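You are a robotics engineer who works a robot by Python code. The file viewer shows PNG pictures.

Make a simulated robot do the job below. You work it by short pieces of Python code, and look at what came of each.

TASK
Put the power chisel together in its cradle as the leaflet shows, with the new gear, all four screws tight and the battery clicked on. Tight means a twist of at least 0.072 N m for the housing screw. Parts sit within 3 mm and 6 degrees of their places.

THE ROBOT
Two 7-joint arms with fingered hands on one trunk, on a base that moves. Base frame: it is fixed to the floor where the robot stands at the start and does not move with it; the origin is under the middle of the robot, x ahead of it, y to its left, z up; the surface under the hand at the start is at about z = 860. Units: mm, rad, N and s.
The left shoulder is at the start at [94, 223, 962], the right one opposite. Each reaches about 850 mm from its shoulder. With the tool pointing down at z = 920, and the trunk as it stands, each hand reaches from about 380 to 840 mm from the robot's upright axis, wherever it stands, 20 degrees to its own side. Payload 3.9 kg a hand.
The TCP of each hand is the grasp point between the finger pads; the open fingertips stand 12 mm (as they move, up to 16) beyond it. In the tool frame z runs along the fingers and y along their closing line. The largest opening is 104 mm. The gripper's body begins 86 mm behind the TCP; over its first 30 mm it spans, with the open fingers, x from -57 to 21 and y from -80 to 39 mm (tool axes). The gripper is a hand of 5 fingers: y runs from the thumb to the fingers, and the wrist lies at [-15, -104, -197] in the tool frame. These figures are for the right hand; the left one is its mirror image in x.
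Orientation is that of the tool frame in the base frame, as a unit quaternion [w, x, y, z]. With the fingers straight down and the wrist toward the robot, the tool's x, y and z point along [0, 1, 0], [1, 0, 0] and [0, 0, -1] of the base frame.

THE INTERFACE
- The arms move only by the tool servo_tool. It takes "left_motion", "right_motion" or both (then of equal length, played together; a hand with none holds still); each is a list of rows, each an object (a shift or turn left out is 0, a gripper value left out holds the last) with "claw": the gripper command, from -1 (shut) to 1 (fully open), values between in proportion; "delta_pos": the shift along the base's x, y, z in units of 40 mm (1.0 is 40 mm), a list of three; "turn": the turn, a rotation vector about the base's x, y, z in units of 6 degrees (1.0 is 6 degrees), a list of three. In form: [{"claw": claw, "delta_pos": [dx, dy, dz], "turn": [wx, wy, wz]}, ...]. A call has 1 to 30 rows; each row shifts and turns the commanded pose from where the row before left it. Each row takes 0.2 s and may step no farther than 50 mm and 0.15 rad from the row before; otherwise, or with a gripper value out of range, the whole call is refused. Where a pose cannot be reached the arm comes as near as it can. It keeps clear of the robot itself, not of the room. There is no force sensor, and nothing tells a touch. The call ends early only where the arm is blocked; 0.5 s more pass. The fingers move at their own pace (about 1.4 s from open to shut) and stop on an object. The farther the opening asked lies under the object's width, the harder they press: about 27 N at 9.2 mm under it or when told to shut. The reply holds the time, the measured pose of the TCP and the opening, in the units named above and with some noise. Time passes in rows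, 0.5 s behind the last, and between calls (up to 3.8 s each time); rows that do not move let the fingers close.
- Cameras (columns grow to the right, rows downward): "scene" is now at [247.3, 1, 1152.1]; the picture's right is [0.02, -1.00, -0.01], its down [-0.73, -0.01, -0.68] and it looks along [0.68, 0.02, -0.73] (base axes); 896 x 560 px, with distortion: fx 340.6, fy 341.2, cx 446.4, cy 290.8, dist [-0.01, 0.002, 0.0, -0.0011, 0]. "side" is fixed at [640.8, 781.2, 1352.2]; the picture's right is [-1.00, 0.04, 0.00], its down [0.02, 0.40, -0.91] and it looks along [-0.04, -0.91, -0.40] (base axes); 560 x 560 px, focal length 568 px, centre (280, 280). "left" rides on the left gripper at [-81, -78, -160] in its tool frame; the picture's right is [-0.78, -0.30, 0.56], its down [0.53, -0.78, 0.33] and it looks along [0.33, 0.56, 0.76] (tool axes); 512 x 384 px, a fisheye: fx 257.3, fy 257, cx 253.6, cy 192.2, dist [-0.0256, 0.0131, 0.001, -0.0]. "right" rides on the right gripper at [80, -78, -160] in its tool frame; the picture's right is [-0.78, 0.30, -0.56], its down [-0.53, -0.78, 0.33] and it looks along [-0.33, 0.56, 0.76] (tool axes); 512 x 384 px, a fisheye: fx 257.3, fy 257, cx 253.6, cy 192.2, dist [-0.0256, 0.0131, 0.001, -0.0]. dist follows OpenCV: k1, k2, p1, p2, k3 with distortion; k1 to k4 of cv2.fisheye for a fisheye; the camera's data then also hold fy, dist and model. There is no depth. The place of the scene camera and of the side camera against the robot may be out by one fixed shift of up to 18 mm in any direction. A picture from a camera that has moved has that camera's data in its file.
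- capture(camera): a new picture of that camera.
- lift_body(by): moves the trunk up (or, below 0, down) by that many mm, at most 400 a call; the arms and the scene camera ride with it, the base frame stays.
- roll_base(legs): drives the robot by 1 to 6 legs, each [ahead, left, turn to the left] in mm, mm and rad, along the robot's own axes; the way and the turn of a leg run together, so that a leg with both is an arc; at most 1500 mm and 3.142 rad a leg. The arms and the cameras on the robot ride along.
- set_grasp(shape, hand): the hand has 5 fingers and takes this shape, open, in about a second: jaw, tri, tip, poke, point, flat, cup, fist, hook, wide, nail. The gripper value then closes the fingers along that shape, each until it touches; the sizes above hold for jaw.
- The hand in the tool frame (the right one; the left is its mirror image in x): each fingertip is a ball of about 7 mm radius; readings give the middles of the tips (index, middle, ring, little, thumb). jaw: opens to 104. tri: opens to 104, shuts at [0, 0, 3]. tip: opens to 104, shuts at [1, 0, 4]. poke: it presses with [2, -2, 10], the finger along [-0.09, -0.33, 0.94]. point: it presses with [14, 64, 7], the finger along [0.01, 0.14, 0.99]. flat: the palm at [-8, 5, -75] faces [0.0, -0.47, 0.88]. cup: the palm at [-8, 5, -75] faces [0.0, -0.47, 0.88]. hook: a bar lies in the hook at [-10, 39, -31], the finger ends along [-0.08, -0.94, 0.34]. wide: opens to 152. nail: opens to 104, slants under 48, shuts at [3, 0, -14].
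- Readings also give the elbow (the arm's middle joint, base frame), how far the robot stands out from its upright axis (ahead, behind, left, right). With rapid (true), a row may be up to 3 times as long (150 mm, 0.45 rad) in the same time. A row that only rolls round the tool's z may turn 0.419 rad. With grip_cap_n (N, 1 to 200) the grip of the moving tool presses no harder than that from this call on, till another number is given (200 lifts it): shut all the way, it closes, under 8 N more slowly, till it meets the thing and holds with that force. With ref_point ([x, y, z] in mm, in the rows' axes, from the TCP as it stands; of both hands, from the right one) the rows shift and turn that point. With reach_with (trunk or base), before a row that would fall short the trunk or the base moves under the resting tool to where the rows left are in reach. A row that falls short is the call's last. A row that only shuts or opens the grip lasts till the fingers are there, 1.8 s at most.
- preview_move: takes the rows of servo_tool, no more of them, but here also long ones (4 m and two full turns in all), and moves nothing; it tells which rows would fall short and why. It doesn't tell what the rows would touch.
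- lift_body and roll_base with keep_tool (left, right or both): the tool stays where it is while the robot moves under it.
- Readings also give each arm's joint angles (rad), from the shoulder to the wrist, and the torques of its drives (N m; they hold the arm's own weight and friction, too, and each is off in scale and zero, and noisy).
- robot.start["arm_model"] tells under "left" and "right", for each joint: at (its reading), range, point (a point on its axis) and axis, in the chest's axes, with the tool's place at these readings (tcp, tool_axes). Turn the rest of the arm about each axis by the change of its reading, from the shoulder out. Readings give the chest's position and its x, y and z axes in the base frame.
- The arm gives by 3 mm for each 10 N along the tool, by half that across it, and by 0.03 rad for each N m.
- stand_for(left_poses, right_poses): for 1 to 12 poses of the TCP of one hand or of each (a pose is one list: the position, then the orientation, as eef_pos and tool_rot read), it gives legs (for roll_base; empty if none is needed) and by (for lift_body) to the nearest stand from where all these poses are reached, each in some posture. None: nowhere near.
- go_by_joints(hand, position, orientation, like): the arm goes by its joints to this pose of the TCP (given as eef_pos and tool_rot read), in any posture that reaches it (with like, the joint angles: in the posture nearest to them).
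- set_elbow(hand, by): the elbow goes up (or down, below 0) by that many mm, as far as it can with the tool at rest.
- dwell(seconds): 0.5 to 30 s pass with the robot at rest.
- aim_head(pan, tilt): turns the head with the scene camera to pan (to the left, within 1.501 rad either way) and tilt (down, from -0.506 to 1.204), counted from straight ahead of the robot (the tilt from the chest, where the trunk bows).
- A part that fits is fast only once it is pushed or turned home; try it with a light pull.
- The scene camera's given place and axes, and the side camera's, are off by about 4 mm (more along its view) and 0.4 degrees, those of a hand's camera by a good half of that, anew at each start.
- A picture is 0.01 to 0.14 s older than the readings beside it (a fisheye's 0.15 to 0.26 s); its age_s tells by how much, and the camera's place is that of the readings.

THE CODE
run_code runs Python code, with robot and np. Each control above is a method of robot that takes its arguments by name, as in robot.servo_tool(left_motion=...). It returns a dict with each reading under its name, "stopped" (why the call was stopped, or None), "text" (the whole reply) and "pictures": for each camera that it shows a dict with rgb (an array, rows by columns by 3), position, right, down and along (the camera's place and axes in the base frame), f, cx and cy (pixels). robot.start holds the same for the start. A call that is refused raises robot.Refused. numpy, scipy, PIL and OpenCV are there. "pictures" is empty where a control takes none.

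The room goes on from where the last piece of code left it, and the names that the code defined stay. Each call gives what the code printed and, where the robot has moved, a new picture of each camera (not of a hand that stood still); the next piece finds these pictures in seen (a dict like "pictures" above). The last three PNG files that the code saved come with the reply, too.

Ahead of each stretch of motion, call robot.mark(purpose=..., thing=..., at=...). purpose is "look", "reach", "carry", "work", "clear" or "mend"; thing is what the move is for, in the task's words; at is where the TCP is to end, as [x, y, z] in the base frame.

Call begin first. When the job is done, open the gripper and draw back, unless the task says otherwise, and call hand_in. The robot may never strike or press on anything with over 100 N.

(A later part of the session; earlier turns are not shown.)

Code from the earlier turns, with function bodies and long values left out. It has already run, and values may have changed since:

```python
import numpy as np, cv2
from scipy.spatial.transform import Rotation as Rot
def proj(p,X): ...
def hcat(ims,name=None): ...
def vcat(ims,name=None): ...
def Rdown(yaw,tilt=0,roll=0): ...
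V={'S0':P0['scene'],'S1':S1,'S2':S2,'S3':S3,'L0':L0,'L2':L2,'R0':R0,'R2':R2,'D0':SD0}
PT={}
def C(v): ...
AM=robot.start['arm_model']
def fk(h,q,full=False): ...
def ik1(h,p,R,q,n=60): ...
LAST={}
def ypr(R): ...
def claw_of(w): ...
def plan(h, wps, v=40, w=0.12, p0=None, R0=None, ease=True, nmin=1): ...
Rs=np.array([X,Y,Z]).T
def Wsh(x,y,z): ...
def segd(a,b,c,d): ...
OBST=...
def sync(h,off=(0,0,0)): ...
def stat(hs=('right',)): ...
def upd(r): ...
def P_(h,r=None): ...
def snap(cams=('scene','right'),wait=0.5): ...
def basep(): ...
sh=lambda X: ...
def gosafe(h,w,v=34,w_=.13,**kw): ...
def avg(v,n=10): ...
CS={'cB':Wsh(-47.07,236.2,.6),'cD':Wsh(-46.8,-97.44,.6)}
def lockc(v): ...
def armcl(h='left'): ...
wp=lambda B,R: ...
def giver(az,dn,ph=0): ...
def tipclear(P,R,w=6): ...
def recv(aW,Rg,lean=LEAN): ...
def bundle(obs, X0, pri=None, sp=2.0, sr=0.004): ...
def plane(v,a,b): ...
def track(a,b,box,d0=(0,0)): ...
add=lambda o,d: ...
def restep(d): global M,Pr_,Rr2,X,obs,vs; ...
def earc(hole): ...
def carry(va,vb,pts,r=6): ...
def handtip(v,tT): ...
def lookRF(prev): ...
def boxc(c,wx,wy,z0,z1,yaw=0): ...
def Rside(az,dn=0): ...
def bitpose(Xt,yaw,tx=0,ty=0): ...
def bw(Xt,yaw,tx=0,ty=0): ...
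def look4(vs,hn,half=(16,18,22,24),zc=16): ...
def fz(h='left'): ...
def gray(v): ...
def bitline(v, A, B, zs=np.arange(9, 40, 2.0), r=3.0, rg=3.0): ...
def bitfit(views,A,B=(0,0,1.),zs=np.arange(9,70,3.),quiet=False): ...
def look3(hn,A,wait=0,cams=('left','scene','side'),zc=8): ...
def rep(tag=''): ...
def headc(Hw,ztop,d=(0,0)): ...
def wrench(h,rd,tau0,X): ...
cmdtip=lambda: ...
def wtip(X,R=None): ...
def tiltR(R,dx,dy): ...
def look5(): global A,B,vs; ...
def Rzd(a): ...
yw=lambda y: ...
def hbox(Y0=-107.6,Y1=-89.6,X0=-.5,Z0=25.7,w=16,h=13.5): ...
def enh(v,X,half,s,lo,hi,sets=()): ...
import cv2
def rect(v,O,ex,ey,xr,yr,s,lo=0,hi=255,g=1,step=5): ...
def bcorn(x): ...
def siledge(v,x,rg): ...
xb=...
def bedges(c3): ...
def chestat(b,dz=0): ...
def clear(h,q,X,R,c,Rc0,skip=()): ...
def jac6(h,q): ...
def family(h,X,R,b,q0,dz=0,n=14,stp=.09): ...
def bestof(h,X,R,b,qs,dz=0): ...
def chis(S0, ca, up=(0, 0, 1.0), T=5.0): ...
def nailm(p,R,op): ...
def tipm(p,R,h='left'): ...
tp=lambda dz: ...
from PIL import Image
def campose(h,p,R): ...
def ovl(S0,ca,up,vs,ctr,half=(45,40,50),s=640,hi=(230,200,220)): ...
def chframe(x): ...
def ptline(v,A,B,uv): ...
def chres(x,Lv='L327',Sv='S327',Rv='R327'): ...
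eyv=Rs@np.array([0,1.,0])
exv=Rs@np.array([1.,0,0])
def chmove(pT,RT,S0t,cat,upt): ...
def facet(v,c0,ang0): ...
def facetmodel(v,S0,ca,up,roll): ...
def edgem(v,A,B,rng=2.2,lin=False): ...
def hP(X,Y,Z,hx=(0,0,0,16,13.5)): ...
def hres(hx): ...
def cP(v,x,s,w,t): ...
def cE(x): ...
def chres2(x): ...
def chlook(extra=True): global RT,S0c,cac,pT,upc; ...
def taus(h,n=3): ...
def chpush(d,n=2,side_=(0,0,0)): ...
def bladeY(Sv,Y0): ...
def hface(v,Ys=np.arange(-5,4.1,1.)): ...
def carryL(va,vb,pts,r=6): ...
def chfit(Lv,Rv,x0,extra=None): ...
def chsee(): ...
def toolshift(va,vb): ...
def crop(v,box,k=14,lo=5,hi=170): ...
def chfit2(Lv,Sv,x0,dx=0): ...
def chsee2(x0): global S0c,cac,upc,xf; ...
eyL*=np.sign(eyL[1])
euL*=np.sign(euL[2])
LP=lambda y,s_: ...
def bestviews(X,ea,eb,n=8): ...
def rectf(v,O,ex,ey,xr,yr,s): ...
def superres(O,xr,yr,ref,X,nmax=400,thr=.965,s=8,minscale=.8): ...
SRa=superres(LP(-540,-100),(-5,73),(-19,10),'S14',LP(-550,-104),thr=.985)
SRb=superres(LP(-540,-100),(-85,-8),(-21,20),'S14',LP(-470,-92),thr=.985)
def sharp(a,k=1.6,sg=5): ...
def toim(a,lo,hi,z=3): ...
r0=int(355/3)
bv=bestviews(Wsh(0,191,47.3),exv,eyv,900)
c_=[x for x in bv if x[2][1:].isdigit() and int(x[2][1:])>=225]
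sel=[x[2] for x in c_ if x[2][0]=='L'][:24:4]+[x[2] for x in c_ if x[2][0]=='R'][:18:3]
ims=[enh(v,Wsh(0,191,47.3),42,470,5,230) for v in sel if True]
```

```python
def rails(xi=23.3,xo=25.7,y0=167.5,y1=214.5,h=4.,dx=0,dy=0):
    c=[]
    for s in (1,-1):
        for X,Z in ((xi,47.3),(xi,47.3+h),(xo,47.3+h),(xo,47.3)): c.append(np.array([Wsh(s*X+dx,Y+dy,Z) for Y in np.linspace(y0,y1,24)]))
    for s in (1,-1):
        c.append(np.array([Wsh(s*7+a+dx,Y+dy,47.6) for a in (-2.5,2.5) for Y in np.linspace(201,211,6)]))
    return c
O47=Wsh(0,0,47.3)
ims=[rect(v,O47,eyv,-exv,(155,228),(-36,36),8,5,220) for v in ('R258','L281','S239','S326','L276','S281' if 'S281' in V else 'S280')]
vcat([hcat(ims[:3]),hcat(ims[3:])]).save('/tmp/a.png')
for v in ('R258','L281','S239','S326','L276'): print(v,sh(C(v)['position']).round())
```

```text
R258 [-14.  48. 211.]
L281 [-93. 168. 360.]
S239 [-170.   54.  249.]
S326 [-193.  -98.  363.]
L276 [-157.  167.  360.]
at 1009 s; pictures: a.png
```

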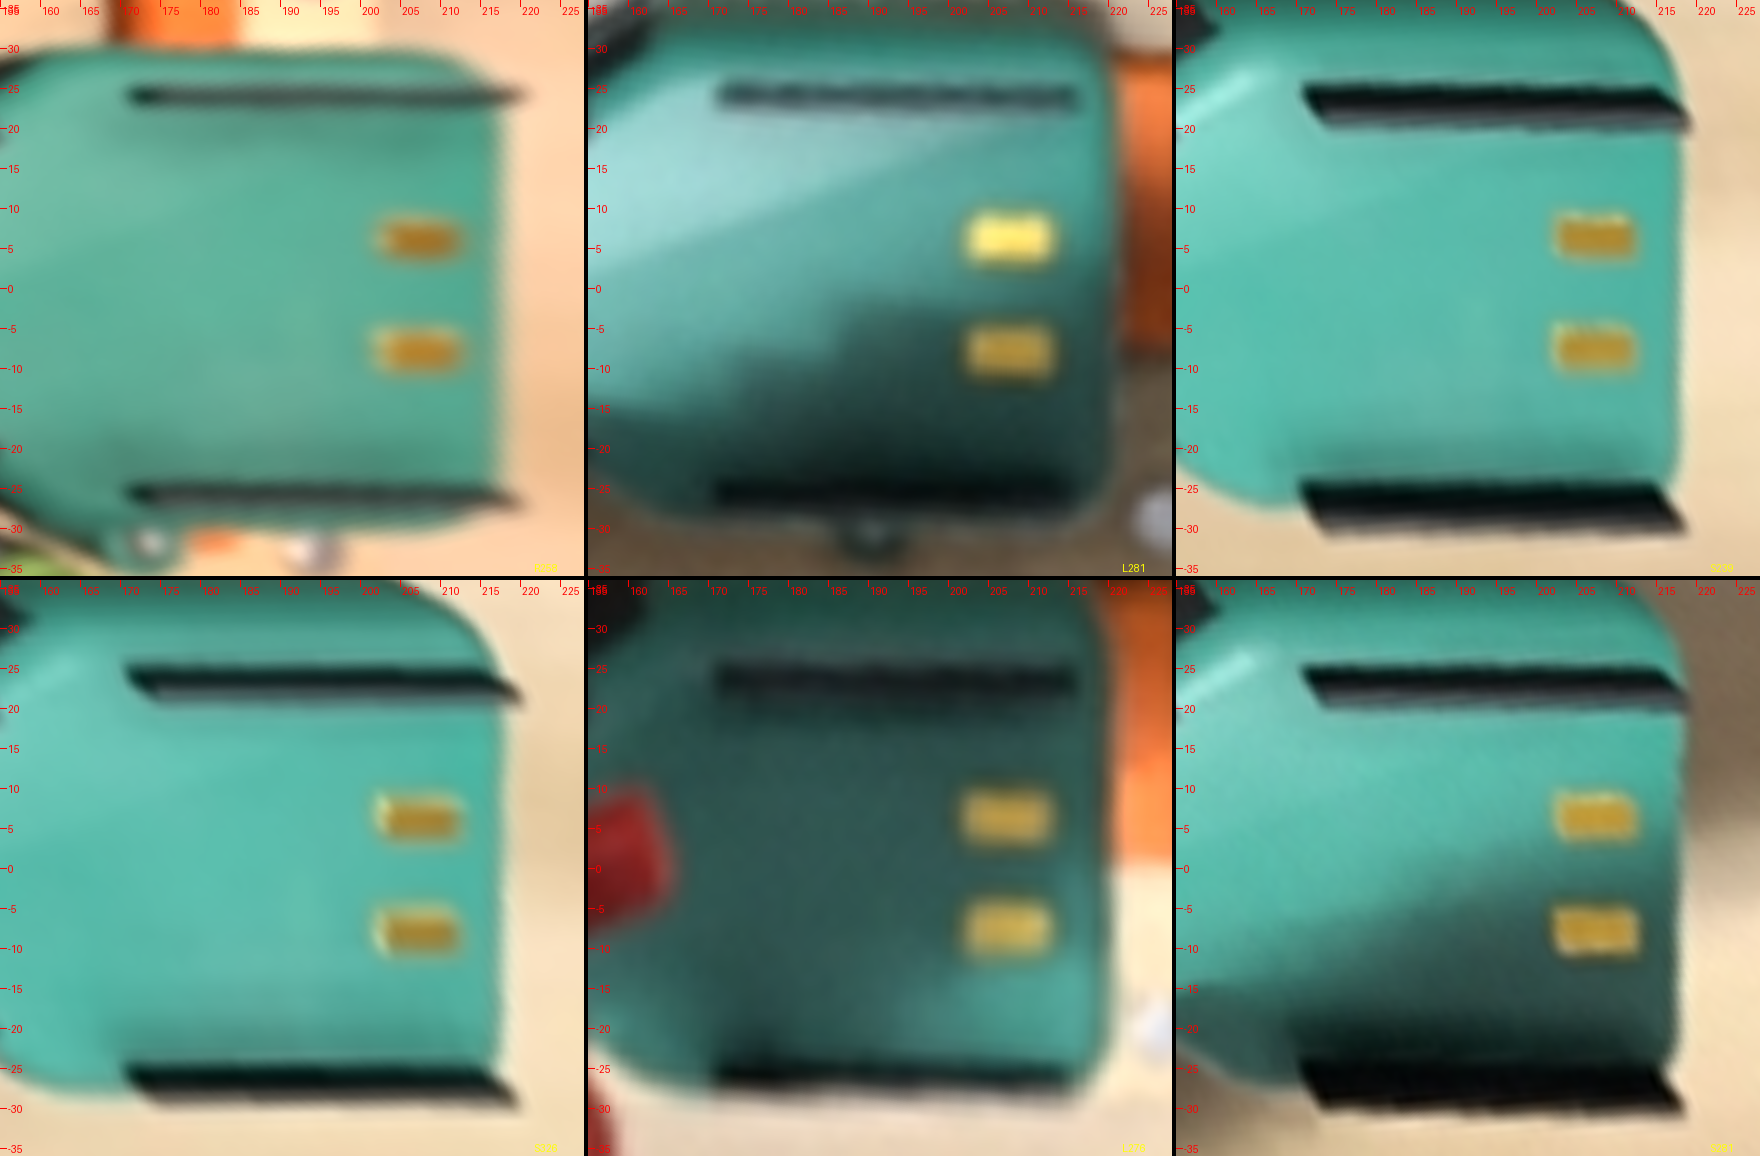

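```python
print(LAST['stands out'],LAST['chest position'],LAST['chest axes'])
OBST['chisel']=(Wsh(0,-100,26),Wsh(0,-160,26),8)
def partsof(h,q,X,R,c,Rc0,op=40):
    s=1 if h=='right' else -1; pts=fk(h,q,True)[2]@Rc0.T+c; T=lambda v:X+R@(np.array(v)*[s,1,1])
    return {'fore':(pts[3],pts[5],48),'upper':(pts[1],pts[3],55),'palm':(pts[5],T([-15,-20,-95]),45),'little':(T([-46,-30,-110]),T([-46,18,-62]),13),'index':(T([8,25,-70]),T([3,op+15,-35]),11),'mid':(T([-25,25,-70]),T([-15,op+15,-35]),11),'cam':(T([60,-85,-175]),T([80,-78,-160]),24),'tips':(T([0,-op,0]),T([0,op,0]),10)},pts
def pathsim(h,segs,q=None,b=None,op=40,thr=70,skip=()):
    # segs: ('arm',wps) or ('base',(x,y,th))
    q=np.array(LAST[h+'_joint angles']) if q is None else q.copy(); b=basep().copy() if b is None else np.array(b,float); lo,hi=np.array(AM[h]['range']).T
    for kind,arg in segs:
        c,Rc0=chestat(b,0); f_=fk(h,q); p=Rc0@f_[0]+c; R=Rc0@f_[1]; worst={}; mm=(9,0); em=0; zlow=9999
        def chk(i):
            nonlocal mm,zlow
            m=np.minimum(q-lo,hi-q)
            if m.min()<mm[0]: mm=(round(float(m.min()),2),int(m.argmin())+1,i)
            P,pts=partsof(h,q,p,R,c,Rc0,op); zlow=min(zlow,pts[3][2])
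            for on,(a,b_,ro) in OBST.items():
                if on in skip: continue
                for k,vv in P.items():
                    dd=segd(vv[0],vv[1],np.array(a,float),np.array(b_,float))-vv[2]-ro
                    if dd<thr and (on not in worst or dd<worst[on][0]): worst[on]=(round(dd),k,i)
            return pts
        if kind=='arm':
            rows=plan(h,arg,40,.15,p0=p,R0=R,ease=False)
            for i,r in enumerate(rows):
                p=p+np.array(r['delta_pos'])*40; R=Rot.from_rotvec(np.array(r['turn'])*np.radians(6)).as_matrix()@R
                q,e=ik1(h,Rc0.T@(p-c),Rc0.T@R,q); em=max(em,e); pts=chk(i)
        else:
            b0=b.copy(); rows=range(12)
            for i,a in enumerate(np.linspace(0,1,13)[1:]):
                b=b0+a*(np.array(arg)-b0); c,Rc0=chestat(b,0); p=Rc0@f_[0]+c; R=Rc0@f_[1]; pts=chk(i)
        print(kind,len(rows),'err %.3f'%em,'margin',mm,worst,'\n     end',p.round(),np.round(ypr(R)),'q',q.round(2),'elbow',pts[3].round(),'wrist',pts[5].round(),'lowest elbow',round(zlow))
    return q,b
B1=(70,-300,-.6); Rb=Rdown(-116.2,0,30); Bc=np.array([866.4,-260.7,887.])
wA=[(np.array([400.,-470,1010]),Rdown(-175,0,16),None),(np.array([410.,-300,1040]),Rdown(-150,0,22),None),(np.array([420.,-130,1040]),Rdown(-115,0,28),None),(np.array([430.,-60,1030]),Rdown(-95,0,30),None)]
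wC=[(np.array([700.,-110,1010]),Rdown(-118,0,30),None),(np.array([815.,-165,980]),Rb,None),(Bc+[-8,12,60],Rb,None),(Bc,Rb,None)]
q1,b1=pathsim('left',[('arm',wA),('base',B1),('arm',wC)])
pathsim('right',[('base',B1)],op=15)
```

```text
[578.0, 413.0, 303.0, 490.0] [76.8, -418.8, 1087.7] [[0.9917, -0.0022, -0.1287], [0.0024, 1.0, 0.0015], [0.1287, -0.0018, 0.9917]]
arm 13 err 0.000 margin (0.32, 6, 1) {'chisel': (49, 'tips', 0)} 
     end [ 430.  -60. 1030.] [-95.   0.  30.] q [ 1.45  1.74 -0.93  2.04  2.32 -1.28 -1.47] elbow [  80.  131. 1104.] wrist [ 354.   51. 1208.] lowest elbow 1068
base 12 err 0.000 margin (0.48, 4, 11) {'leafL': (53, 'tips', 11)} 
     end [ 569. -207. 1030.] [-129.   -0.   30.] q [ 1.45  1.74 -0.93  2.04  2.32 -1.28 -1.47] elbow [ 387.  147. 1104.] wrist [ 569.  -72. 1208.] lowest elbow 1104
arm 12 err 0.000 margin (0.53, 6, 7) {'leafL': (22, 'tips', 2), 'leafT': (60, 'little', 2), 'ydrv': (29, 'fore', 5), 'leafS': (16, 'mid', 5), 'rdrv': (62, 'fore', 4), 'wall': (63, 'palm', 11)} 
     end [ 866. -261.  887.] [-116.    0.   30.] q [ 1.43  0.93 -0.99  0.72  1.92 -1.33 -1.93] elbow [ 544.  -50. 1038.] wrist [ 836. -129. 1065.] lowest elbow 1038
base 12 err 0.000 margin (0.42, 6, 0) {} 
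     end [ 394. -731. 1089.] [ 54. -35.   0.] q [ 1.28  0.65 -0.38  1.39  2.05 -1.59 -0.77] elbow [  80. -810.  992.] wrist [ 290. -900. 1190.] lowest elbow 992
at 1009 s; pictures: none, as the robot has not moved
```

```python
def tobase(X,yaw,b1,b0):
    d=Rzd(np.degrees(b0[2]-b1[2]))@(np.array(X,float)-[b1[0],b1[1],0]); return d+[b0[0],b0[1],0], yaw+np.degrees(b0[2]-b1[2])
for B1,mid in (((70,-300,-.6),(600,-105,1065)),((70,-300,-.5),(600,-105,1065)),((70,-320,-.6),(600,-110,1075))):
    Xm,ym=tobase(mid,-116,B1,basep()); print('---',B1,Xm.round(),round(ym))
    wA=[(np.array([400.,-470,1010]),Rdown(-175,0,16),None),(np.array([410.,-300,1050]),Rdown(-147,0,22),None),(np.array([410.,-130,1062]),Rdown(-112,0,28),None),(Xm,Rdown(ym,0,30),None)]
    wC=[(np.array([720.,-85,1055]),Rdown(-116,0,30),None),(np.array([820.,-135,1010]),Rb,None),(Bc+[-8,22,70],Rb,None),(Bc+[0,0,35],Rb,None),(Bc,Rb,None)]
    q1,b1=pathsim('left',[('arm',wA),('base',B1),('arm',wC)],op=36)
```

```text
--- (70, -300, -0.6) [ 398.   42. 1065.] -82
arm 16 err 0.000 margin (0.32, 6, 1) {'chisel': (47, 'tips', 0)} 
     end [ 398.   42. 1065.] [-82.   0.  30.] q [ 1.54  1.9  -0.93  1.86  2.34 -1.42 -1.49] elbow [  27.  120. 1110.] wrist [ 299.  133. 1243.] lowest elbow 1067
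base 12 err 0.000 margin (0.52, 5, 0) {} 
     end [ 600. -105. 1065.] [-116.   -0.   30.] q [ 1.54  1.9  -0.93  1.86  2.34 -1.42 -1.49] elbow [ 337.  168. 1110.] wrist [ 569.   26. 1243.] lowest elbow 1110
arm 12 err 0.000 margin (0.39, 6, 5) {'leafL': (58, 'mid', 3), 'ydrv': (33, 'fore', 4), 'rdrv': (62, 'fore', 3), 'leafT': (64, 'fore', 10), 'leafS': (50, 'mid', 4), 'wall': (62, 'palm', 10), 'tool': (70, 'upper', 11)} 
     end [ 866. -261.  887.] [-116.    0.   30.] q [ 1.41  0.92 -0.93  0.72  1.88 -1.35 -1.92] elbow [ 544.  -51. 1035.] wrist [ 836. -129. 1065.] lowest elbow 1035
--- (70, -300, -0.5) [ 442.    7. 1065.] -88
arm 15 err 0.000 margin (0.32, 6, 1) {'chisel': (47, 'tips', 0)} 
     end [ 442.    7. 1065.] [-88.   0.  30.] q [ 1.53  1.72 -0.9   1.83  2.28 -1.43 -1.44] elbow [  86.  132. 1101.] wrist [ 352.  107. 1243.] lowest elbow 1067
base 12 err 0.000 margin (0.57, 6, 0) {} 
     end [ 600. -105. 1065.] [-116.   -0.   30.] q [ 1.53  1.72 -0.9   1.83  2.28 -1.43 -1.44] elbow [ 346.  175. 1101.] wrist [ 569.   26. 1243.] lowest elbow 1101
arm 12 err 0.000 margin (0.38, 6, 5) {'leafL': (52, 'fore', 10), 'ydrv': (34, 'fore', 4), 'rdrv': (58, 'fore', 2), 'leafT': (55, 'fore', 10), 'leafS': (50, 'mid', 4), 'wall': (62, 'palm', 10)} 
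     end [ 866. -261.  887.] [-116.    0.   30.] q [ 1.51  0.7  -0.97  0.51  1.84 -1.38 -2.01] elbow [ 538.  -75. 1045.] wrist [ 835. -129. 1065.] lowest elbow 1045
--- (70, -320, -0.6) [ 390.   54. 1075.] -82
arm 16 err 0.000 margin (0.32, 6, 1) {'chisel': (47, 'tips', 0)} 
     end [ 390.   54. 1075.] [-82.   0.  30.] q [ 1.55  1.91 -0.91  1.82  2.35 -1.48 -1.51] elbow [  25.  120. 1109.] wrist [ 290.  145. 1253.] lowest elbow 1068
base 12 err 0.000 margin (0.51, 5, 0) {} 
     end [ 600. -110. 1075.] [-116.   -0.   30.] q [ 1.55  1.91 -0.91  1.82  2.35 -1.48 -1.51] elbow [ 335.  149. 1109.] wrist [ 569.   21. 1253.] lowest elbow 1109
arm 12 err 0.000 margin (0.36, 6, 5) {'leafL': (58, 'fore', 10), 'ydrv': (43, 'fore', 4), 'leafT': (61, 'fore', 10), 'leafS': (50, 'mid', 4), 'wall': (62, 'palm', 10), 'tool': (68, 'upper', 11)} 
     end [ 866. -261.  887.] [-116.    0.   30.] q [ 1.4   0.95 -0.92  0.71  1.89 -1.37 -1.95] elbow [ 542.  -62. 1035.] wrist [ 836. -129. 1065.] lowest elbow 1035
at 1009 s; pictures: none, as the robot has not moved
```

```python
B1=(70,-320,-.6); Xm,ym=tobase((620,-108,1078),-116,B1,basep())
c70=claw_of(70.); print(c70)
wA=[(np.array([400.,-470,1010]),Rdown(-175,0,16),c70),(np.array([410.,-300,1050]),Rdown(-147,0,22),None),(np.array([412.,-130,1068]),Rdown(-112,0,28),None),(Xm,Rdown(ym,0,30),None)]
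wC=[(np.array([725.,-92,1065]),Rdown(-116,0,30),None),(np.array([820.,-140,1015]),Rb,None),(Bc+[-8,22,70],Rb,None),(Bc+[0,0,35],Rb,None),(Bc,Rb,None)]
q1,b1=pathsim('left',[('arm',wA),('base',B1),('arm',wC)],op=36); pathsim('right',[('base',B1)],op=15)
robot.mark(purpose='reach',thing='battery',at=[866,-261,887])
upd(robot.set_grasp(shape='tri',hand='left'))
gosafe('left',wA,v=40,w_=.14); stat(['left']); print(LAST['left_elbow'],armcl('left'))
pathsim('left',[('base',B1),('arm',wC)],op=36)
```

```text
0.34615384615384626
arm 16 err 0.000 margin (0.32, 6, 1) {'chisel': (48, 'tips', 0)} 
     end [ 405.   67. 1078.] [-82.   0.  30.] q [ 1.55  1.84 -0.9   1.74  2.31 -1.51 -1.51] elbow [  44.  125. 1106.] wrist [ 306.  158. 1256.] lowest elbow 1068
base 12 err 0.000 margin (0.49, 6, 0) {} 
     end [ 620. -108. 1078.] [-116.   -0.   30.] q [ 1.55  1.84 -0.9   1.74  2.31 -1.51 -1.51] elbow [ 354.  142. 1106.] wrist [ 589.   23. 1256.] lowest elbow 1106
arm 11 err 0.000 margin (0.34, 6, 2) {'leafL': (55, 'mid', 3), 'leafT': (58, 'mid', 3), 'ydrv': (46, 'fore', 3), 'leafS': (47, 'mid', 3), 'wall': (62, 'palm', 9), 'tool': (67, 'upper', 10)} 
     end [ 866. -261.  887.] [-116.    0.   30.] q [ 1.4   0.94 -0.91  0.71  1.88 -1.37 -1.95] elbow [ 542.  -62. 1035.] wrist [ 836. -129. 1065.] lowest elbow 1035
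base 12 err 0.000 margin (0.42, 6, 0) {} 
     end [ 394. -751. 1089.] [ 54. -35.   0.] q [ 1.28  0.65 -0.38  1.39  2.05 -1.59 -0.77] elbow [  80. -830.  992.] wrist [ 290. -920. 1190.] lowest elbow 992
rows 18 err [ 0.77 -2.15 -1.14] [-0.09  0.19  0.07] meas-cmd [ 0.77 -2.15 -1.14] [-0.09  0.19  0.07]
left t 1014.5 [ 406.04   64.94 1076.86] ypr [-81.78  -0.07  29.79] open 68.4 q [ 1.57  1.85 -0.91  1.75  2.31 -1.52 -1.5 ] m-c [ 0.77 -2.15 -1.14]
[42.9, 126.4, 1102.9] [(239, 'rdrv', 'fore'), (251, 'tool', 'upper')]
base 12 err 0.000 margin (0.48, 6, 0) {} 
     end [ 618. -105. 1076.] [-116.   -0.   30.] q [ 1.57  1.85 -0.91  1.75  2.31 -1.52 -1.5 ] elbow [ 355.  146. 1101.] wrist [ 587.   27. 1255.] lowest elbow 1101
arm 11 err 0.000 margin (0.34, 6, 2) {'leafL': (54, 'mid', 3), 'leafT': (57, 'mid', 3), 'ydrv': (42, 'fore', 3), 'leafS': (47, 'index', 4), 'wall': (62, 'palm', 9), 'tool': (66, 'upper', 10)} 
     end [ 866. -261.  887.] [-116.    0.   30.] q [ 1.4   0.95 -0.93  0.74  1.89 -1.36 -1.93] elbow [ 543.  -57. 1033.] wrist [ 835. -129. 1065.] lowest elbow 1033
at 1015 s; pictures: scene, left, side
```

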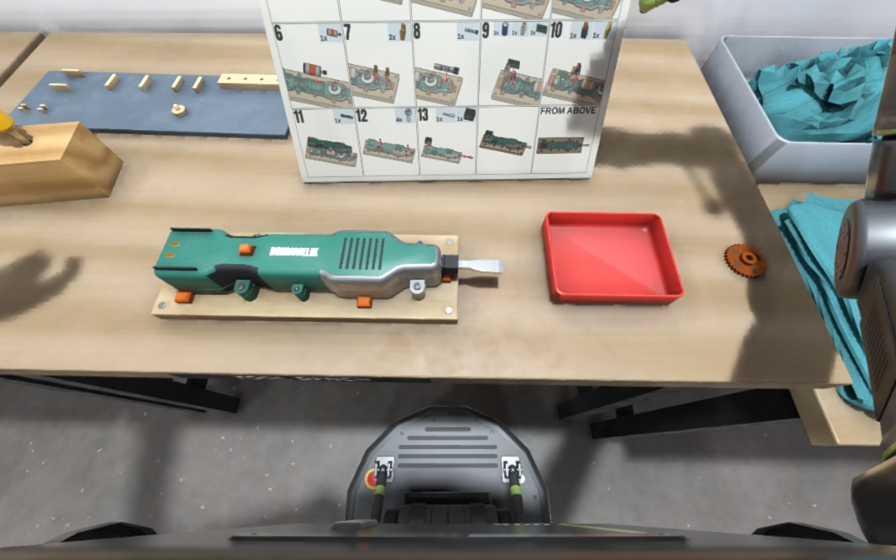

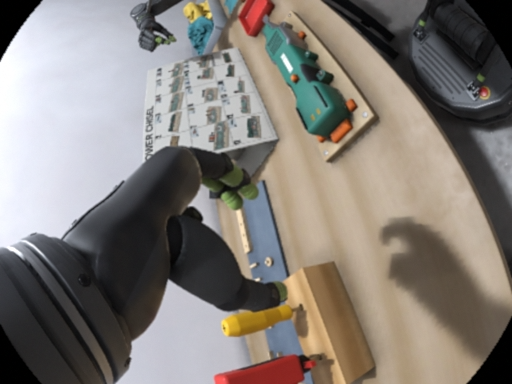

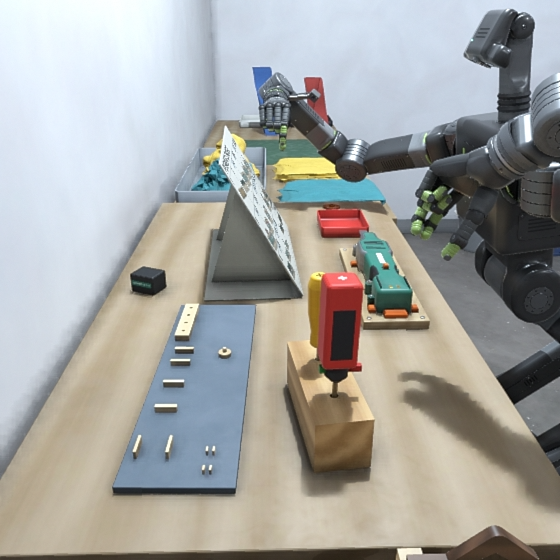

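```python
vs=snap(['scene','left'],0); avg(vs[0],12); lockc(vs[0]); toolshift('S326',vs[0]); print(bladeY(vs[0],-159.5))
def arcleg(x,y,th):
    b=basep(); dth=th-b[2]; d=(Rzd(-np.degrees(b[2]+dth/2))@np.array([x-b[0],y-b[1],0]))[:2]/(np.sinc(dth/2/np.pi))
    return [float(d[0]),float(d[1]),float(dth)]
leg=arcleg(*B1); print(leg)
upd(robot.roll_base(legs=[leg])); sync('left'); sync('right'); print(basep()); stat(['left'])
pathsim('left',[('arm',wC)],op=36)
```

```text
views ['S347', 'L347']
S347 3 holes; px before [ 0.1 -0.2  0.3  0.   0.2 -0.2] after [-0.1 -0.   0.1  0.1  0.  -0.1]
[ 0.11 -0.03 -0.11 -0.   -0.   -0.  ]
[('grille1', [-0.13, 0.09]), ('grille2', [-0.23, 0.38]), ('ear', [-0.12, 0.22]), ('logo', [-0.22, 0.44]), ('switch', [-0.23, 0.61]), ('post', [-0.01, 0.04])]
(array([  -0.63, -158.35,   25.6 ]), (-1.0, 17))
[-28.410093906381363, 94.26684063442498, -0.596]
[  74.2  -318.3    -0.61]
left t 1016.7 [ 621.13 -119.31 1077.75] ypr [-116.97   -0.02   29.74] open 68.4 q [ 1.57  1.84 -0.91  1.75  2.31 -1.52 -1.5 ] m-c [0. 0. 0.]
arm 11 err 0.000 margin (0.35, 6, 2) {'leafL': (55, 'mid', 3), 'leafT': (58, 'mid', 3), 'ydrv': (44, 'fore', 3), 'leafS': (47, 'index', 4), 'wall': (62, 'palm', 9), 'tool': (67, 'upper', 10)} 
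     end [ 866. -261.  887.] [-116.    0.   30.] q [ 1.39  0.98 -0.94  0.75  1.91 -1.36 -1.93] elbow [ 543.  -56. 1034.] wrist [ 835. -129. 1065.] lowest elbow 1034
at 1017 s; pictures: scene, right, left, side
```

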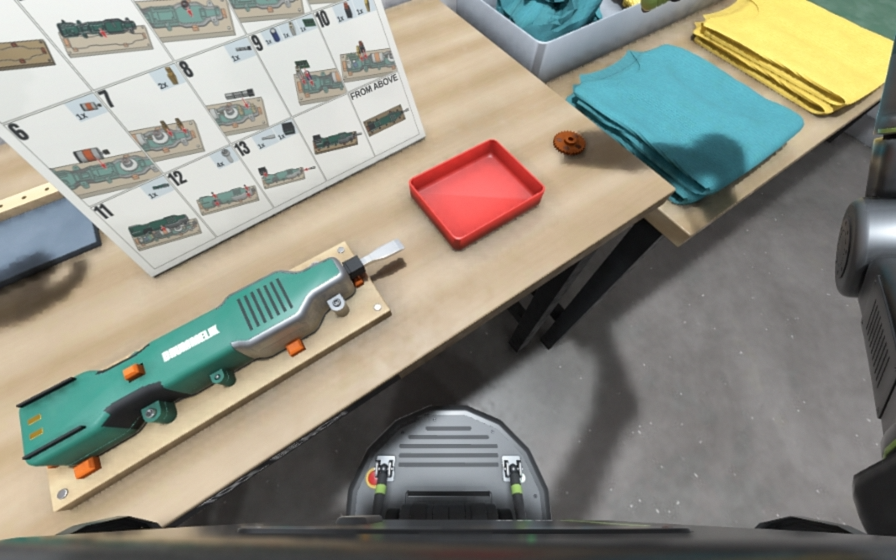

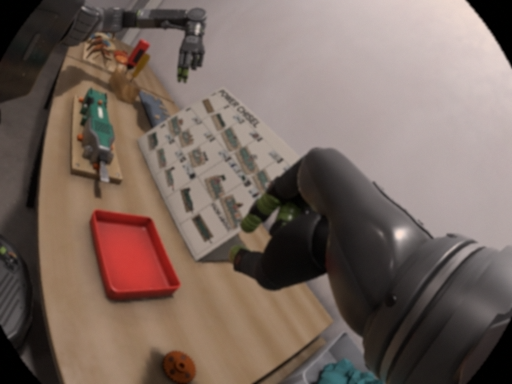

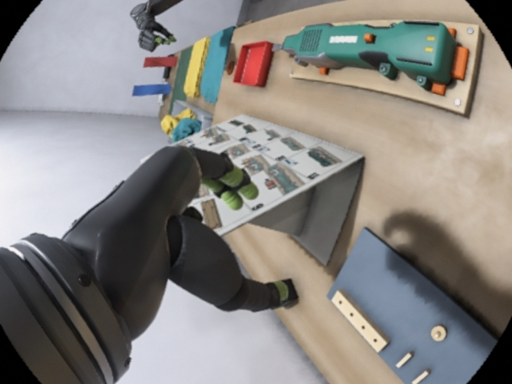

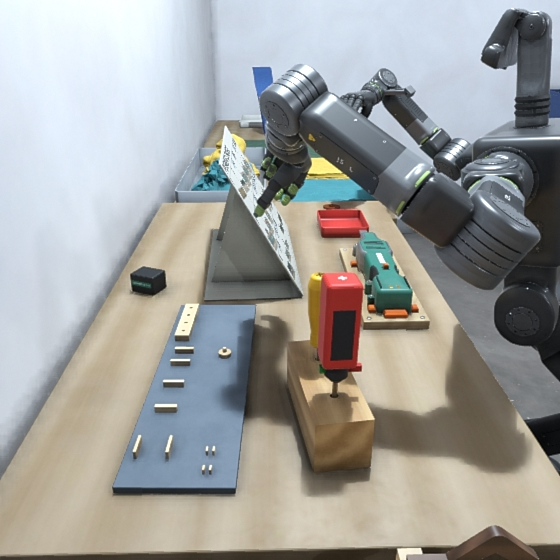

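```python
vs=snap(['scene','left'],0)
for v in vs: avg(v,6); lockc(v)
gosafe('left',wC[:3],v=34,w_=.13); stat(['left']); print(LAST['left_elbow'],armcl('left'))
vs=snap(['left','side'],0.5)
for v in vs: avg(v,10)
sets=[((255,255,0),bedges(bcorn(xb)))]
hcat([enh(vs[0],Bc-[0,0,8],60,900,0,170,sets),enh(vs[1],Bc+[0,0,15],90,900,0,200,sets)]).save('/tmp/a.png')
```

```text
views ['S348', 'L348']
S348 3 holes; px before [ 0.2 -0.6  0.5 -0.2  0.2 -0.3] after [-0.1 -0.   0.3  0.  -0.1 -0. ]
[ 0.13 -0.09 -0.07 -0.   -0.   -0.  ]
L348 2 holes; px before [ 0.1  0.9 -0.3 -0.1] after [ 0.   0.1 -0.1 -0.1]
[ 0.09  0.65  0.13 -0.    0.   -0.  ]
rows 12 err [ 2.97  2.31 -0.65] [-0.15  0.07 -0.05] meas-cmd [ 2.97  2.31 -0.65] [-0.15  0.07 -0.05]
left t 1019.6 [ 861.37 -236.39  956.35] ypr [-116.25   -0.17   30.  ] open 68.4 q [ 1.5   1.04 -0.91  0.79  1.87 -1.49 -1.86] m-c [ 2.97  2.31 -0.65]
[540.8, -40.6, 1062.1] [(76, 'wall', 'fore'), (77, 'leafL', 'fore')]
views ['L349', 'D349']
at 1020 s; pictures: scene, left, side, a.png
```

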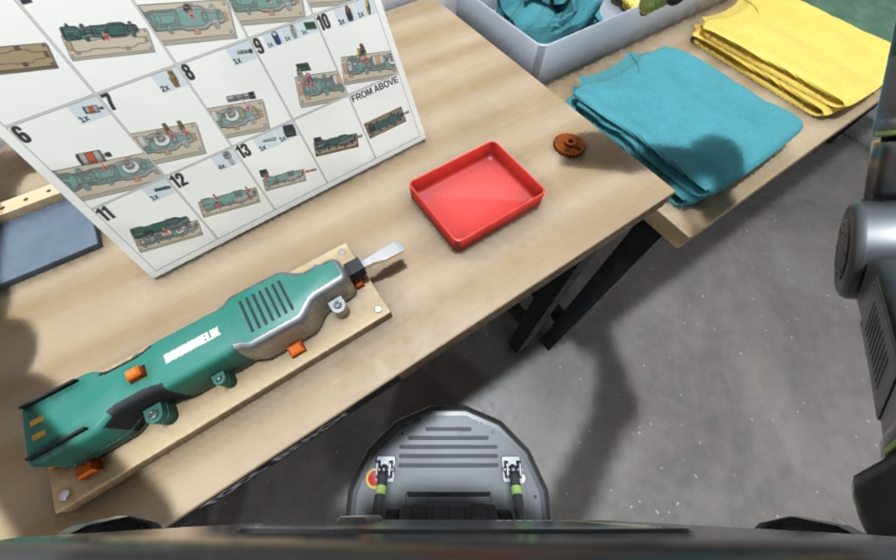

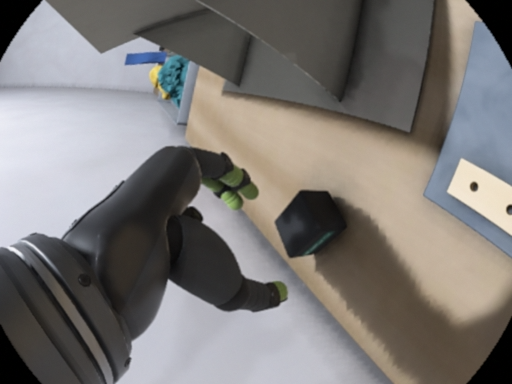

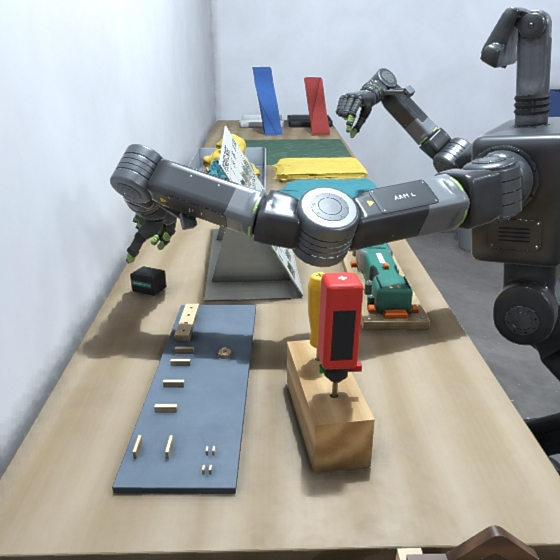

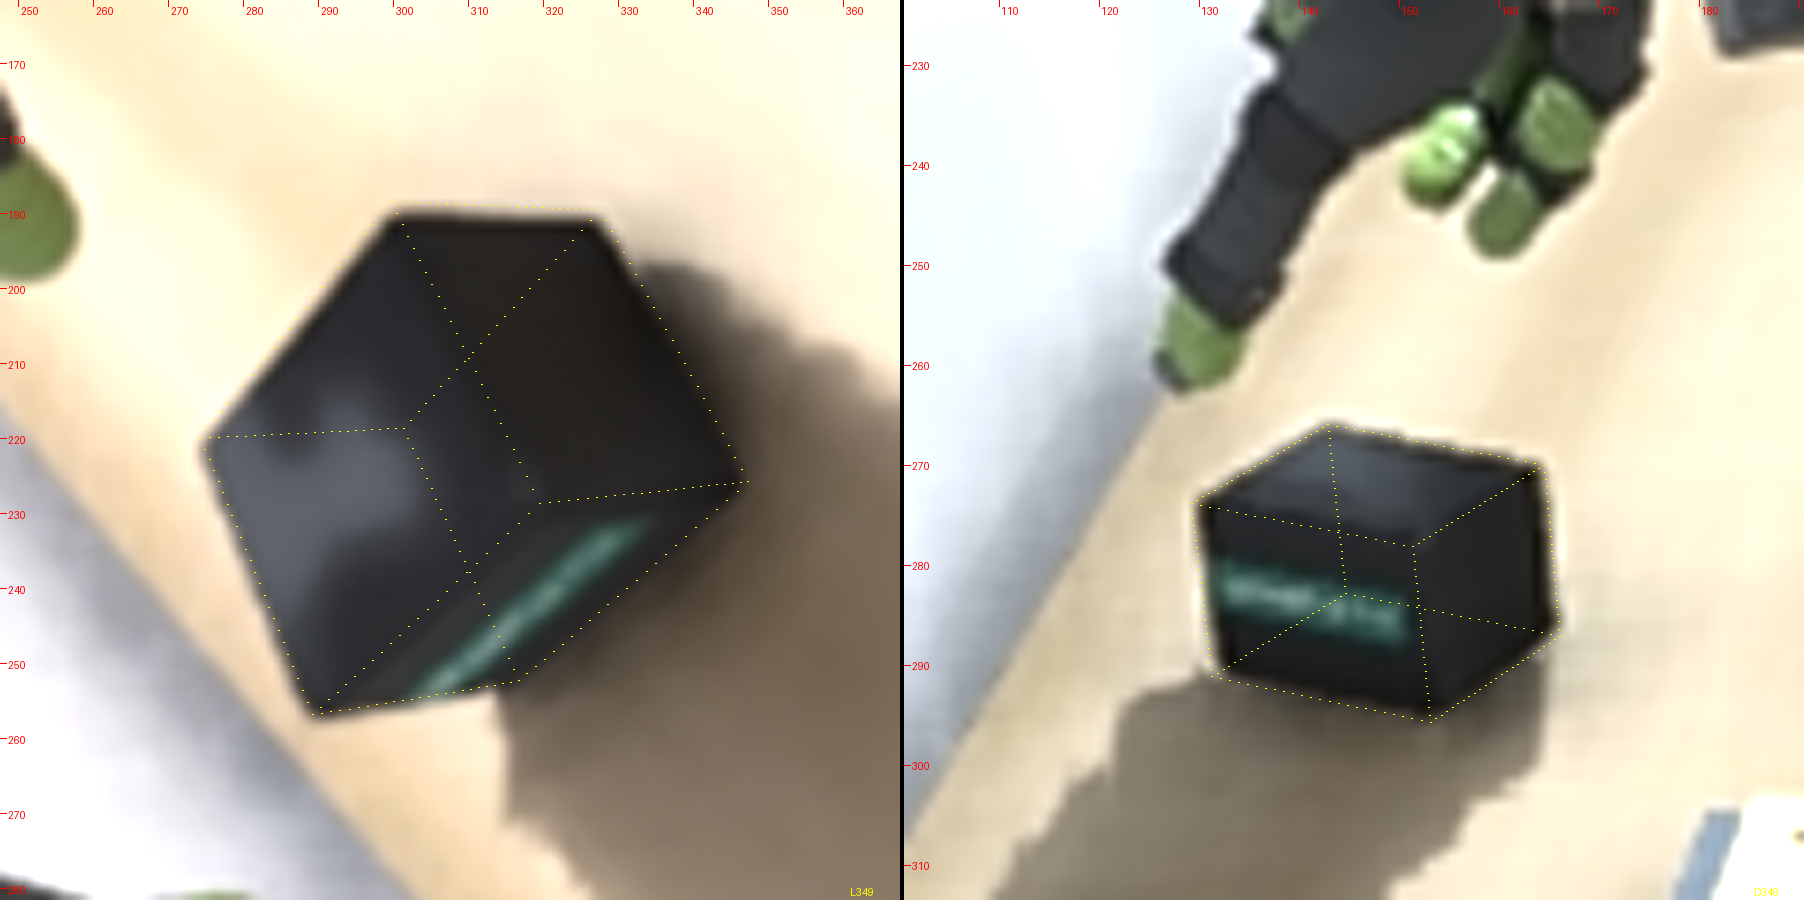

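```python
pg=Bc+[.4,.8,0]-[2.5,2,-.7]
gosafe('left',[(pg+[0,2,32],Rb,None),(pg,Rb,None)],v=18,w_=.1); stat(['left'])
TL0=taus('left')
upd(robot.servo_tool(left_motion=[{'claw':-1.0}],grip_cap_n=200)); stat(['left']); print(LAST['left_fingertips'],wrench('left',LAST,TL0,P_('left'))[0].round(1))
vs=snap(['left','side'],0)
for v in vs: avg(v,10)
hcat([enh(vs[0],Bc-[0,0,8],60,900,0,170,sets),enh(vs[1],Bc+[0,0,15],90,900,0,200,sets)]).save('/tmp/a.png')
```

```text
rows 6 err [ 0.99 -1.11 -1.74] [-0.14 -0.01 -0.02] meas-cmd [ 0.99 -1.11 -1.74] [-0.14 -0.01 -0.02]
left t 1021.9 [ 865.29 -263.01  885.96] ypr [-116.22   -0.12   30.07] open 68.4 q [ 1.35  0.99 -0.88  0.79  1.89 -1.36 -1.92] m-c [ 0.99 -1.11 -1.74]
left t 1023.8 [ 865.24 -262.61  885.88] ypr [-116.21   -0.1    30.01] open 37.3 q [ 1.35  0.99 -0.88  0.79  1.88 -1.36 -1.92] m-c [ 0.94 -0.71 -1.82]
[[-7.7, 26.5, 4.5], [8.7, 25.3, 3.9], [24.2, -6.2, -59.9], [35.6, -7.7, -65.8], [-0.2, -29.1, 3.0]] [-0.9  0.9  0.  -0. ]
views ['L350', 'D350']
at 1024 s; pictures: scene, left, side, a.png
```

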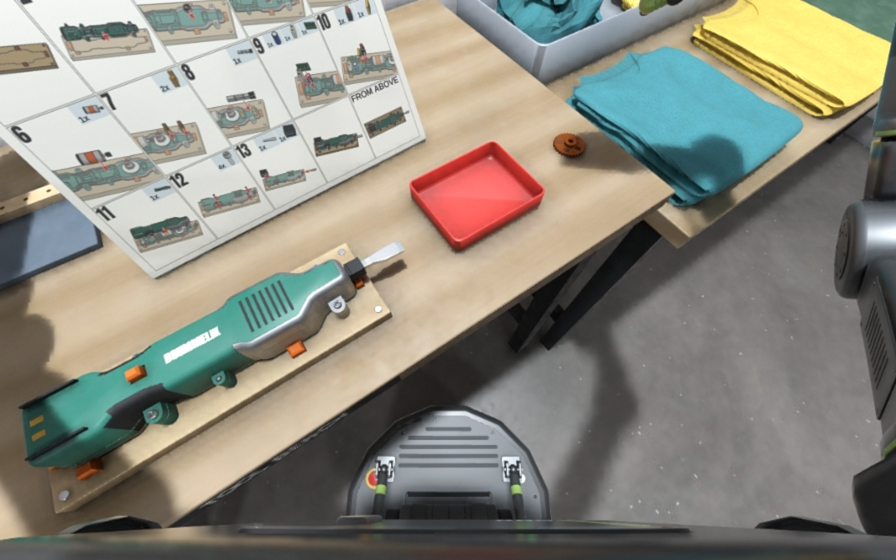

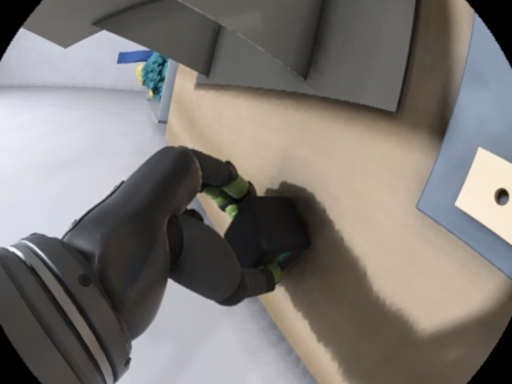

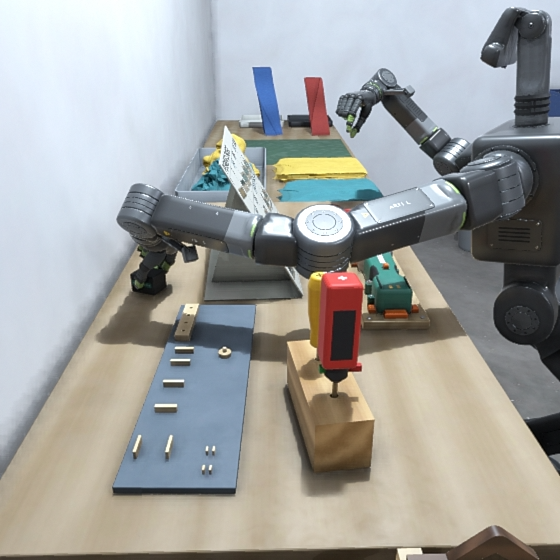

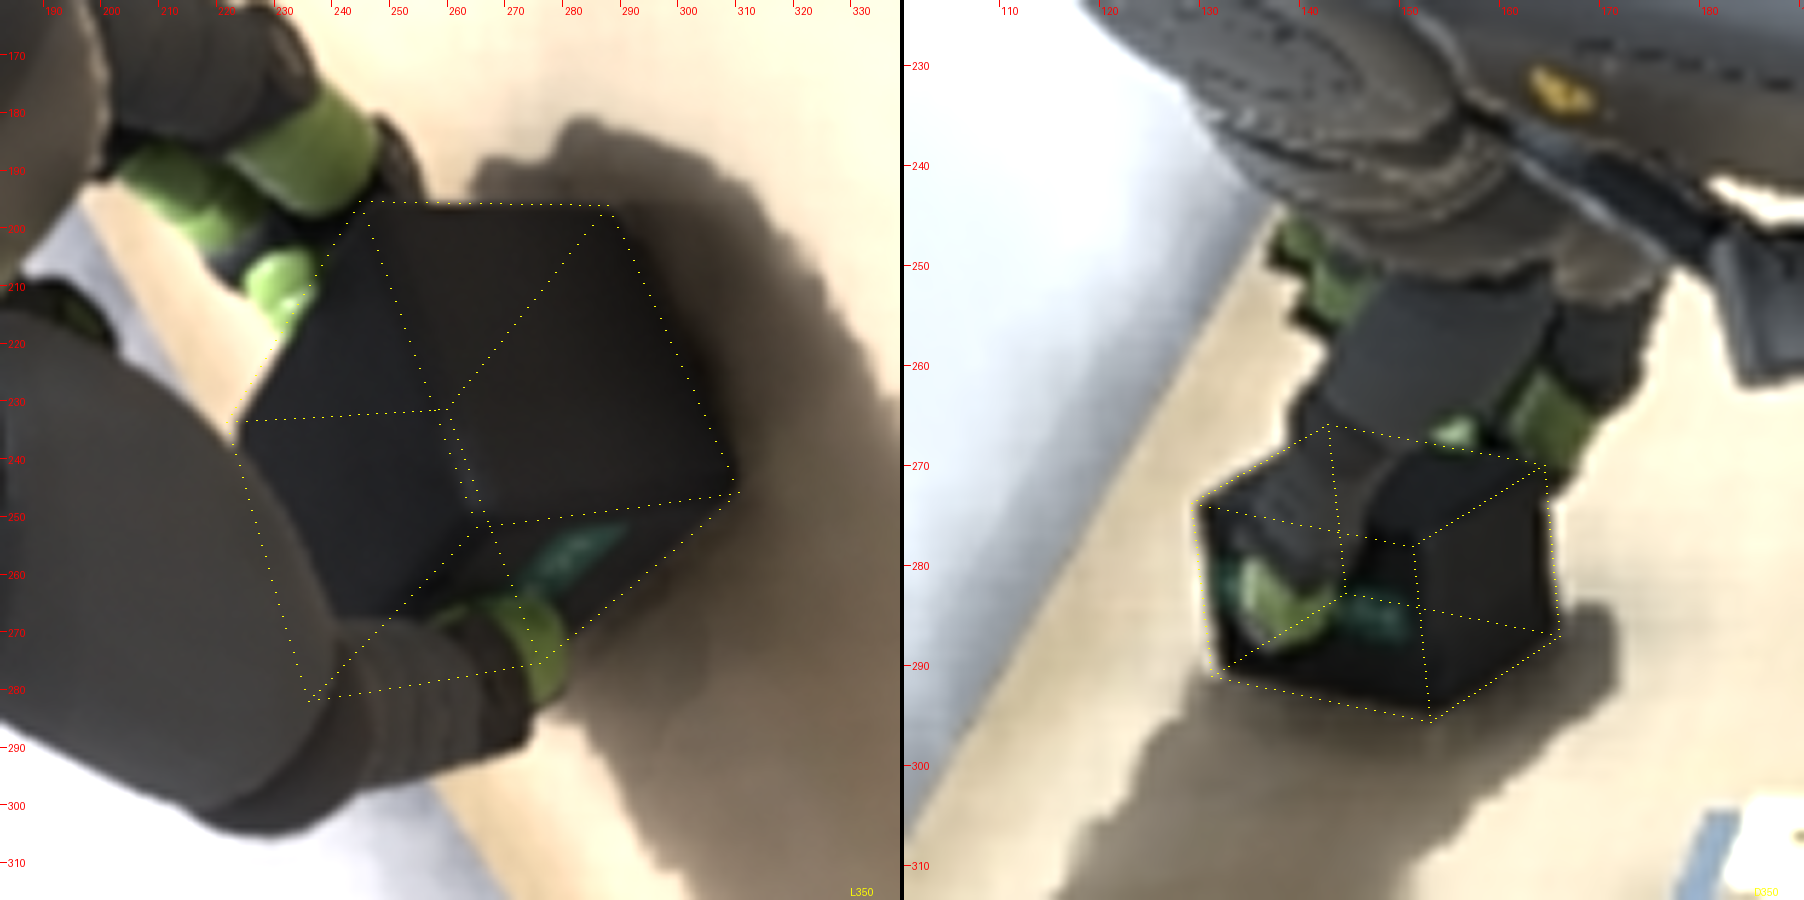

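```python
pL,RL=V['L350']['left_P'],V['L350']['left_R']
a_=np.radians(xb[2]); Rbat=np.c_[[-np.sin(a_),np.cos(a_),0],[np.cos(a_),np.sin(a_),0],[0,0,1.]]; Rbat[:,0]*=-1   # columns: X (away from label), Y (toward the tool's rear), Z
print(np.linalg.det(Rbat))
BT=dict(c=RL.T@(np.array([xb[0],xb[1],860.])-pL),R=RL.T@Rbat); print(BT)
Bseat=Wsh(.2,192.7,47.3)
Rp=Rs@BT['R'].T; Bp=Bseat-Rp@BT['c']; print(Bp,ypr(Rp))
qs=[np.array([.9,.6,-.9,1.9,.6,-.9,.3]),np.array([1.2,.9,-1.3,1.9,1.0,-.8,0.])]
for b in ((-30,-330,0),(-80,-330,0),(-130,-330,0),(-80,-400,0),(-80,-260,0),(-130,-260,0),(-130,-200,0),(-80,-330,-.2),(-130,-300,-.3),(-150,-260,-.4),(-180,-230,-.6)):
    print(b,bestof('left',Bp,Rp,b,qs))
```

```text
0.9999999999999999
{'c': array([-12.74,  -2.26,  22.52]), 'R': array([[-0.  ,  0.87,  0.5 ],
       [ 1.  , -0.  ,  0.  ],
       [ 0.  ,  0.5 , -0.87]])}
[ 408.43 -127.09  951.18] [-1.1  -0.1  30.01]
(-30, -330, 0) (0.27, 4, (64, 'tool', 'palm'), [255, 80, 1202], array([ 2.18,  0.67, -1.93,  2.25,  1.14, -1.71,  1.32]))
(-80, -330, 0) (0.44, 4, (64, 'tool', 'palm'), [205, 57, 1233], array([ 2.29,  0.58, -2.11,  2.07,  1.17, -1.51,  1.27]))
(-130, -330, 0) (0.44, 6, (64, 'tool', 'palm'), [176, 59, 1187], array([ 2.1 ,  0.6 , -1.93,  1.88,  1.07, -1.56,  1.09]))
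(-80, -400, 0) (0.39, 4, (64, 'tool', 'palm'), [172, 60, 1171], array([ 2.13,  0.87, -1.92,  2.12,  1.  , -1.6 ,  1.04]))
(-80, -260, 0) (0.48, 3, (64, 'tool', 'palm'), [230, 58, 1250], array([ 2.29,  0.35, -2.09,  1.97,  1.27, -1.51,  1.37]))
(-130, -260, 0) (0.44, 6, (64, 'tool', 'palm'), [200, 64, 1206], array([ 2.13,  0.38, -1.96,  1.78,  1.16, -1.57,  1.2 ]))
(-130, -200, 0) (0.46, 6, (64, 'tool', 'palm'), [209, 63, 1221], array([ 2.16,  0.18, -1.99,  1.66,  1.26, -1.54,  1.25]))
(-80, -330, -0.2) (0.27, 4, (64, 'tool', 'palm'), [243, 80, 1189], array([ 2.25,  0.9 , -2.04,  2.24,  1.1 , -1.72,  1.26]))
(-130, -300, -0.3) (0.34, 3, (64, 'tool', 'palm'), [225, 70, 1214], array([ 2.37,  0.86, -2.23,  2.11,  1.14, -1.61,  1.28]))
(-150, -260, -0.4) (0.34, 6, (64, 'tool', 'palm'), [242, 76, 1207], array([ 2.34,  0.87, -2.21,  2.07,  1.15, -1.67,  1.3 ]))
(-180, -230, -0.6) (0.26, 6, (64, 'tool', 'palm'), [252, 83, 1187], array([ 2.43,  1.07, -2.3 ,  2.09,  1.11, -1.74,  1.28]))
at 1024 s; pictures: none, as the robot has not moved
```

```python
wD=[(Bc+[-2,2,30],Rb,None),(Bc+[-10,24,75],Rb,None),(np.array([815.,-135,1025]),Rb,None),(np.array([720.,-92,1070]),Rdown(-114,0,30),None),(np.array([610.,-105,1080]),Rdown(-100,0,30),None),(np.array([540.,-170,1070]),Rdown(-75,0,30),None)]
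for B2 in ((-110,-300,0),(-110,-260,0),(-140,-280,0)):
    print('---',B2)
    wE=[(Bp+[-10,30,75],Rdown(-8,0,30),None),(Bp+[0,0,30],Rp,None),(Bp,Rp,None)]
    q2,b2=pathsim('left',[('arm',wD),('base',B2),('arm',wE)],op=34)
pathsim('right',[('base',B2)],op=15)
```

```text
--- (-110, -300, 0)
arm 14 err 0.000 margin (0.1, 4, 13) {'leafL': (54, 'mid', 6), 'leafT': (56, 'mid', 6), 'wall': (65, 'palm', 0), 'leafS': (49, 'mid', 6), 'ydrv': (45, 'fore', 6)} 
     end [ 540. -170. 1070.] [-75.   0.  30.] q [ 1.26  2.2  -0.57  2.41  1.97 -1.   -0.41] elbow [ 264.  151. 1175.] wrist [ 430.  -91. 1248.] lowest elbow 1046
base 12 err 0.000 margin (0.1, 4, 0) {} 
     end [ 186.   89. 1070.] [-40.  -0.  30.] q [ 1.26  2.2  -0.57  2.41  1.97 -1.   -0.41] elbow [-225.  193. 1175.] wrist [  50.   91. 1248.] lowest elbow 1175
arm 10 err 0.017 margin (0.0, 2, 5) {'tool': (8, 'tips', 9)} 
     end [ 408. -127.  951.] [-1. -0. 30.] q [-1.15  2.57  1.37  1.94  1.02 -1.71  1.12] elbow [ 209.   83. 1162.] wrist [ 300. -205. 1130.] lowest elbow 1162
--- (-110, -260, 0)
arm 14 err 0.000 margin (0.1, 4, 13) {'leafL': (54, 'mid', 6), 'leafT': (56, 'mid', 6), 'wall': (65, 'palm', 0), 'leafS': (49, 'mid', 6), 'ydrv': (45, 'fore', 6)} 
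     end [ 540. -170. 1070.] [-75.   0.  30.] q [ 1.26  2.2  -0.57  2.41  1.97 -1.   -0.41] elbow [ 264.  151. 1175.] wrist [ 430.  -91. 1248.] lowest elbow 1046
base 12 err 0.000 margin (0.1, 4, 0) {} 
     end [ 186.  129. 1070.] [-40.  -0.  30.] q [ 1.26  2.2  -0.57  2.41  1.97 -1.   -0.41] elbow [-225.  233. 1175.] wrist [  50.  131. 1248.] lowest elbow 1175
arm 10 err 0.787 margin (0.0, 2, 5) {'tool': (8, 'tips', 9)} 
     end [ 408. -127.  951.] [-1. -0. 30.] q [-1.15  2.57  1.39  1.97  1.03 -1.68  1.15] elbow [ 209.  123. 1162.] wrist [ 289. -168. 1135.] lowest elbow 1162
--- (-140, -280, 0)
arm 14 err 0.000 margin (0.1, 4, 13) {'leafL': (54, 'mid', 6), 'leafT': (56, 'mid', 6), 'wall': (65, 'palm', 0), 'leafS': (49, 'mid', 6), 'ydrv': (45, 'fore', 6)} 
     end [ 540. -170. 1070.] [-75.   0.  30.] q [ 1.26  2.2  -0.57  2.41  1.97 -1.   -0.41] elbow [ 264.  151. 1175.] wrist [ 430.  -91. 1248.] lowest elbow 1046
base 12 err 0.000 margin (0.1, 4, 0) {} 
     end [ 156.  109. 1070.] [-40.  -0.  30.] q [ 1.26  2.2  -0.57  2.41  1.97 -1.   -0.41] elbow [-255.  213. 1175.] wrist [  20.  111. 1248.] lowest elbow 1175
arm 11 err 0.094 margin (0.0, 2, 5) {'tool': (8, 'tips', 10)} 
     end [ 408. -127.  951.] [-1. -0. 30.] q [-1.15  2.57  1.37  1.87  1.01 -1.62  1.07] elbow [ 179.  103. 1162.] wrist [ 289. -178. 1133.] lowest elbow 1162
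base 12 err 0.000 margin (0.42, 6, 0) {} 
     end [ 369. -456. 1088.] [ 88. -35.   0.] q [ 1.27  0.65 -0.38  1.39  2.05 -1.59 -0.78] elbow [ 152. -698.  993.] wrist [ 378. -655. 1190.] lowest elbow 993
at 1024 s; pictures: none, as the robot has not moved
```

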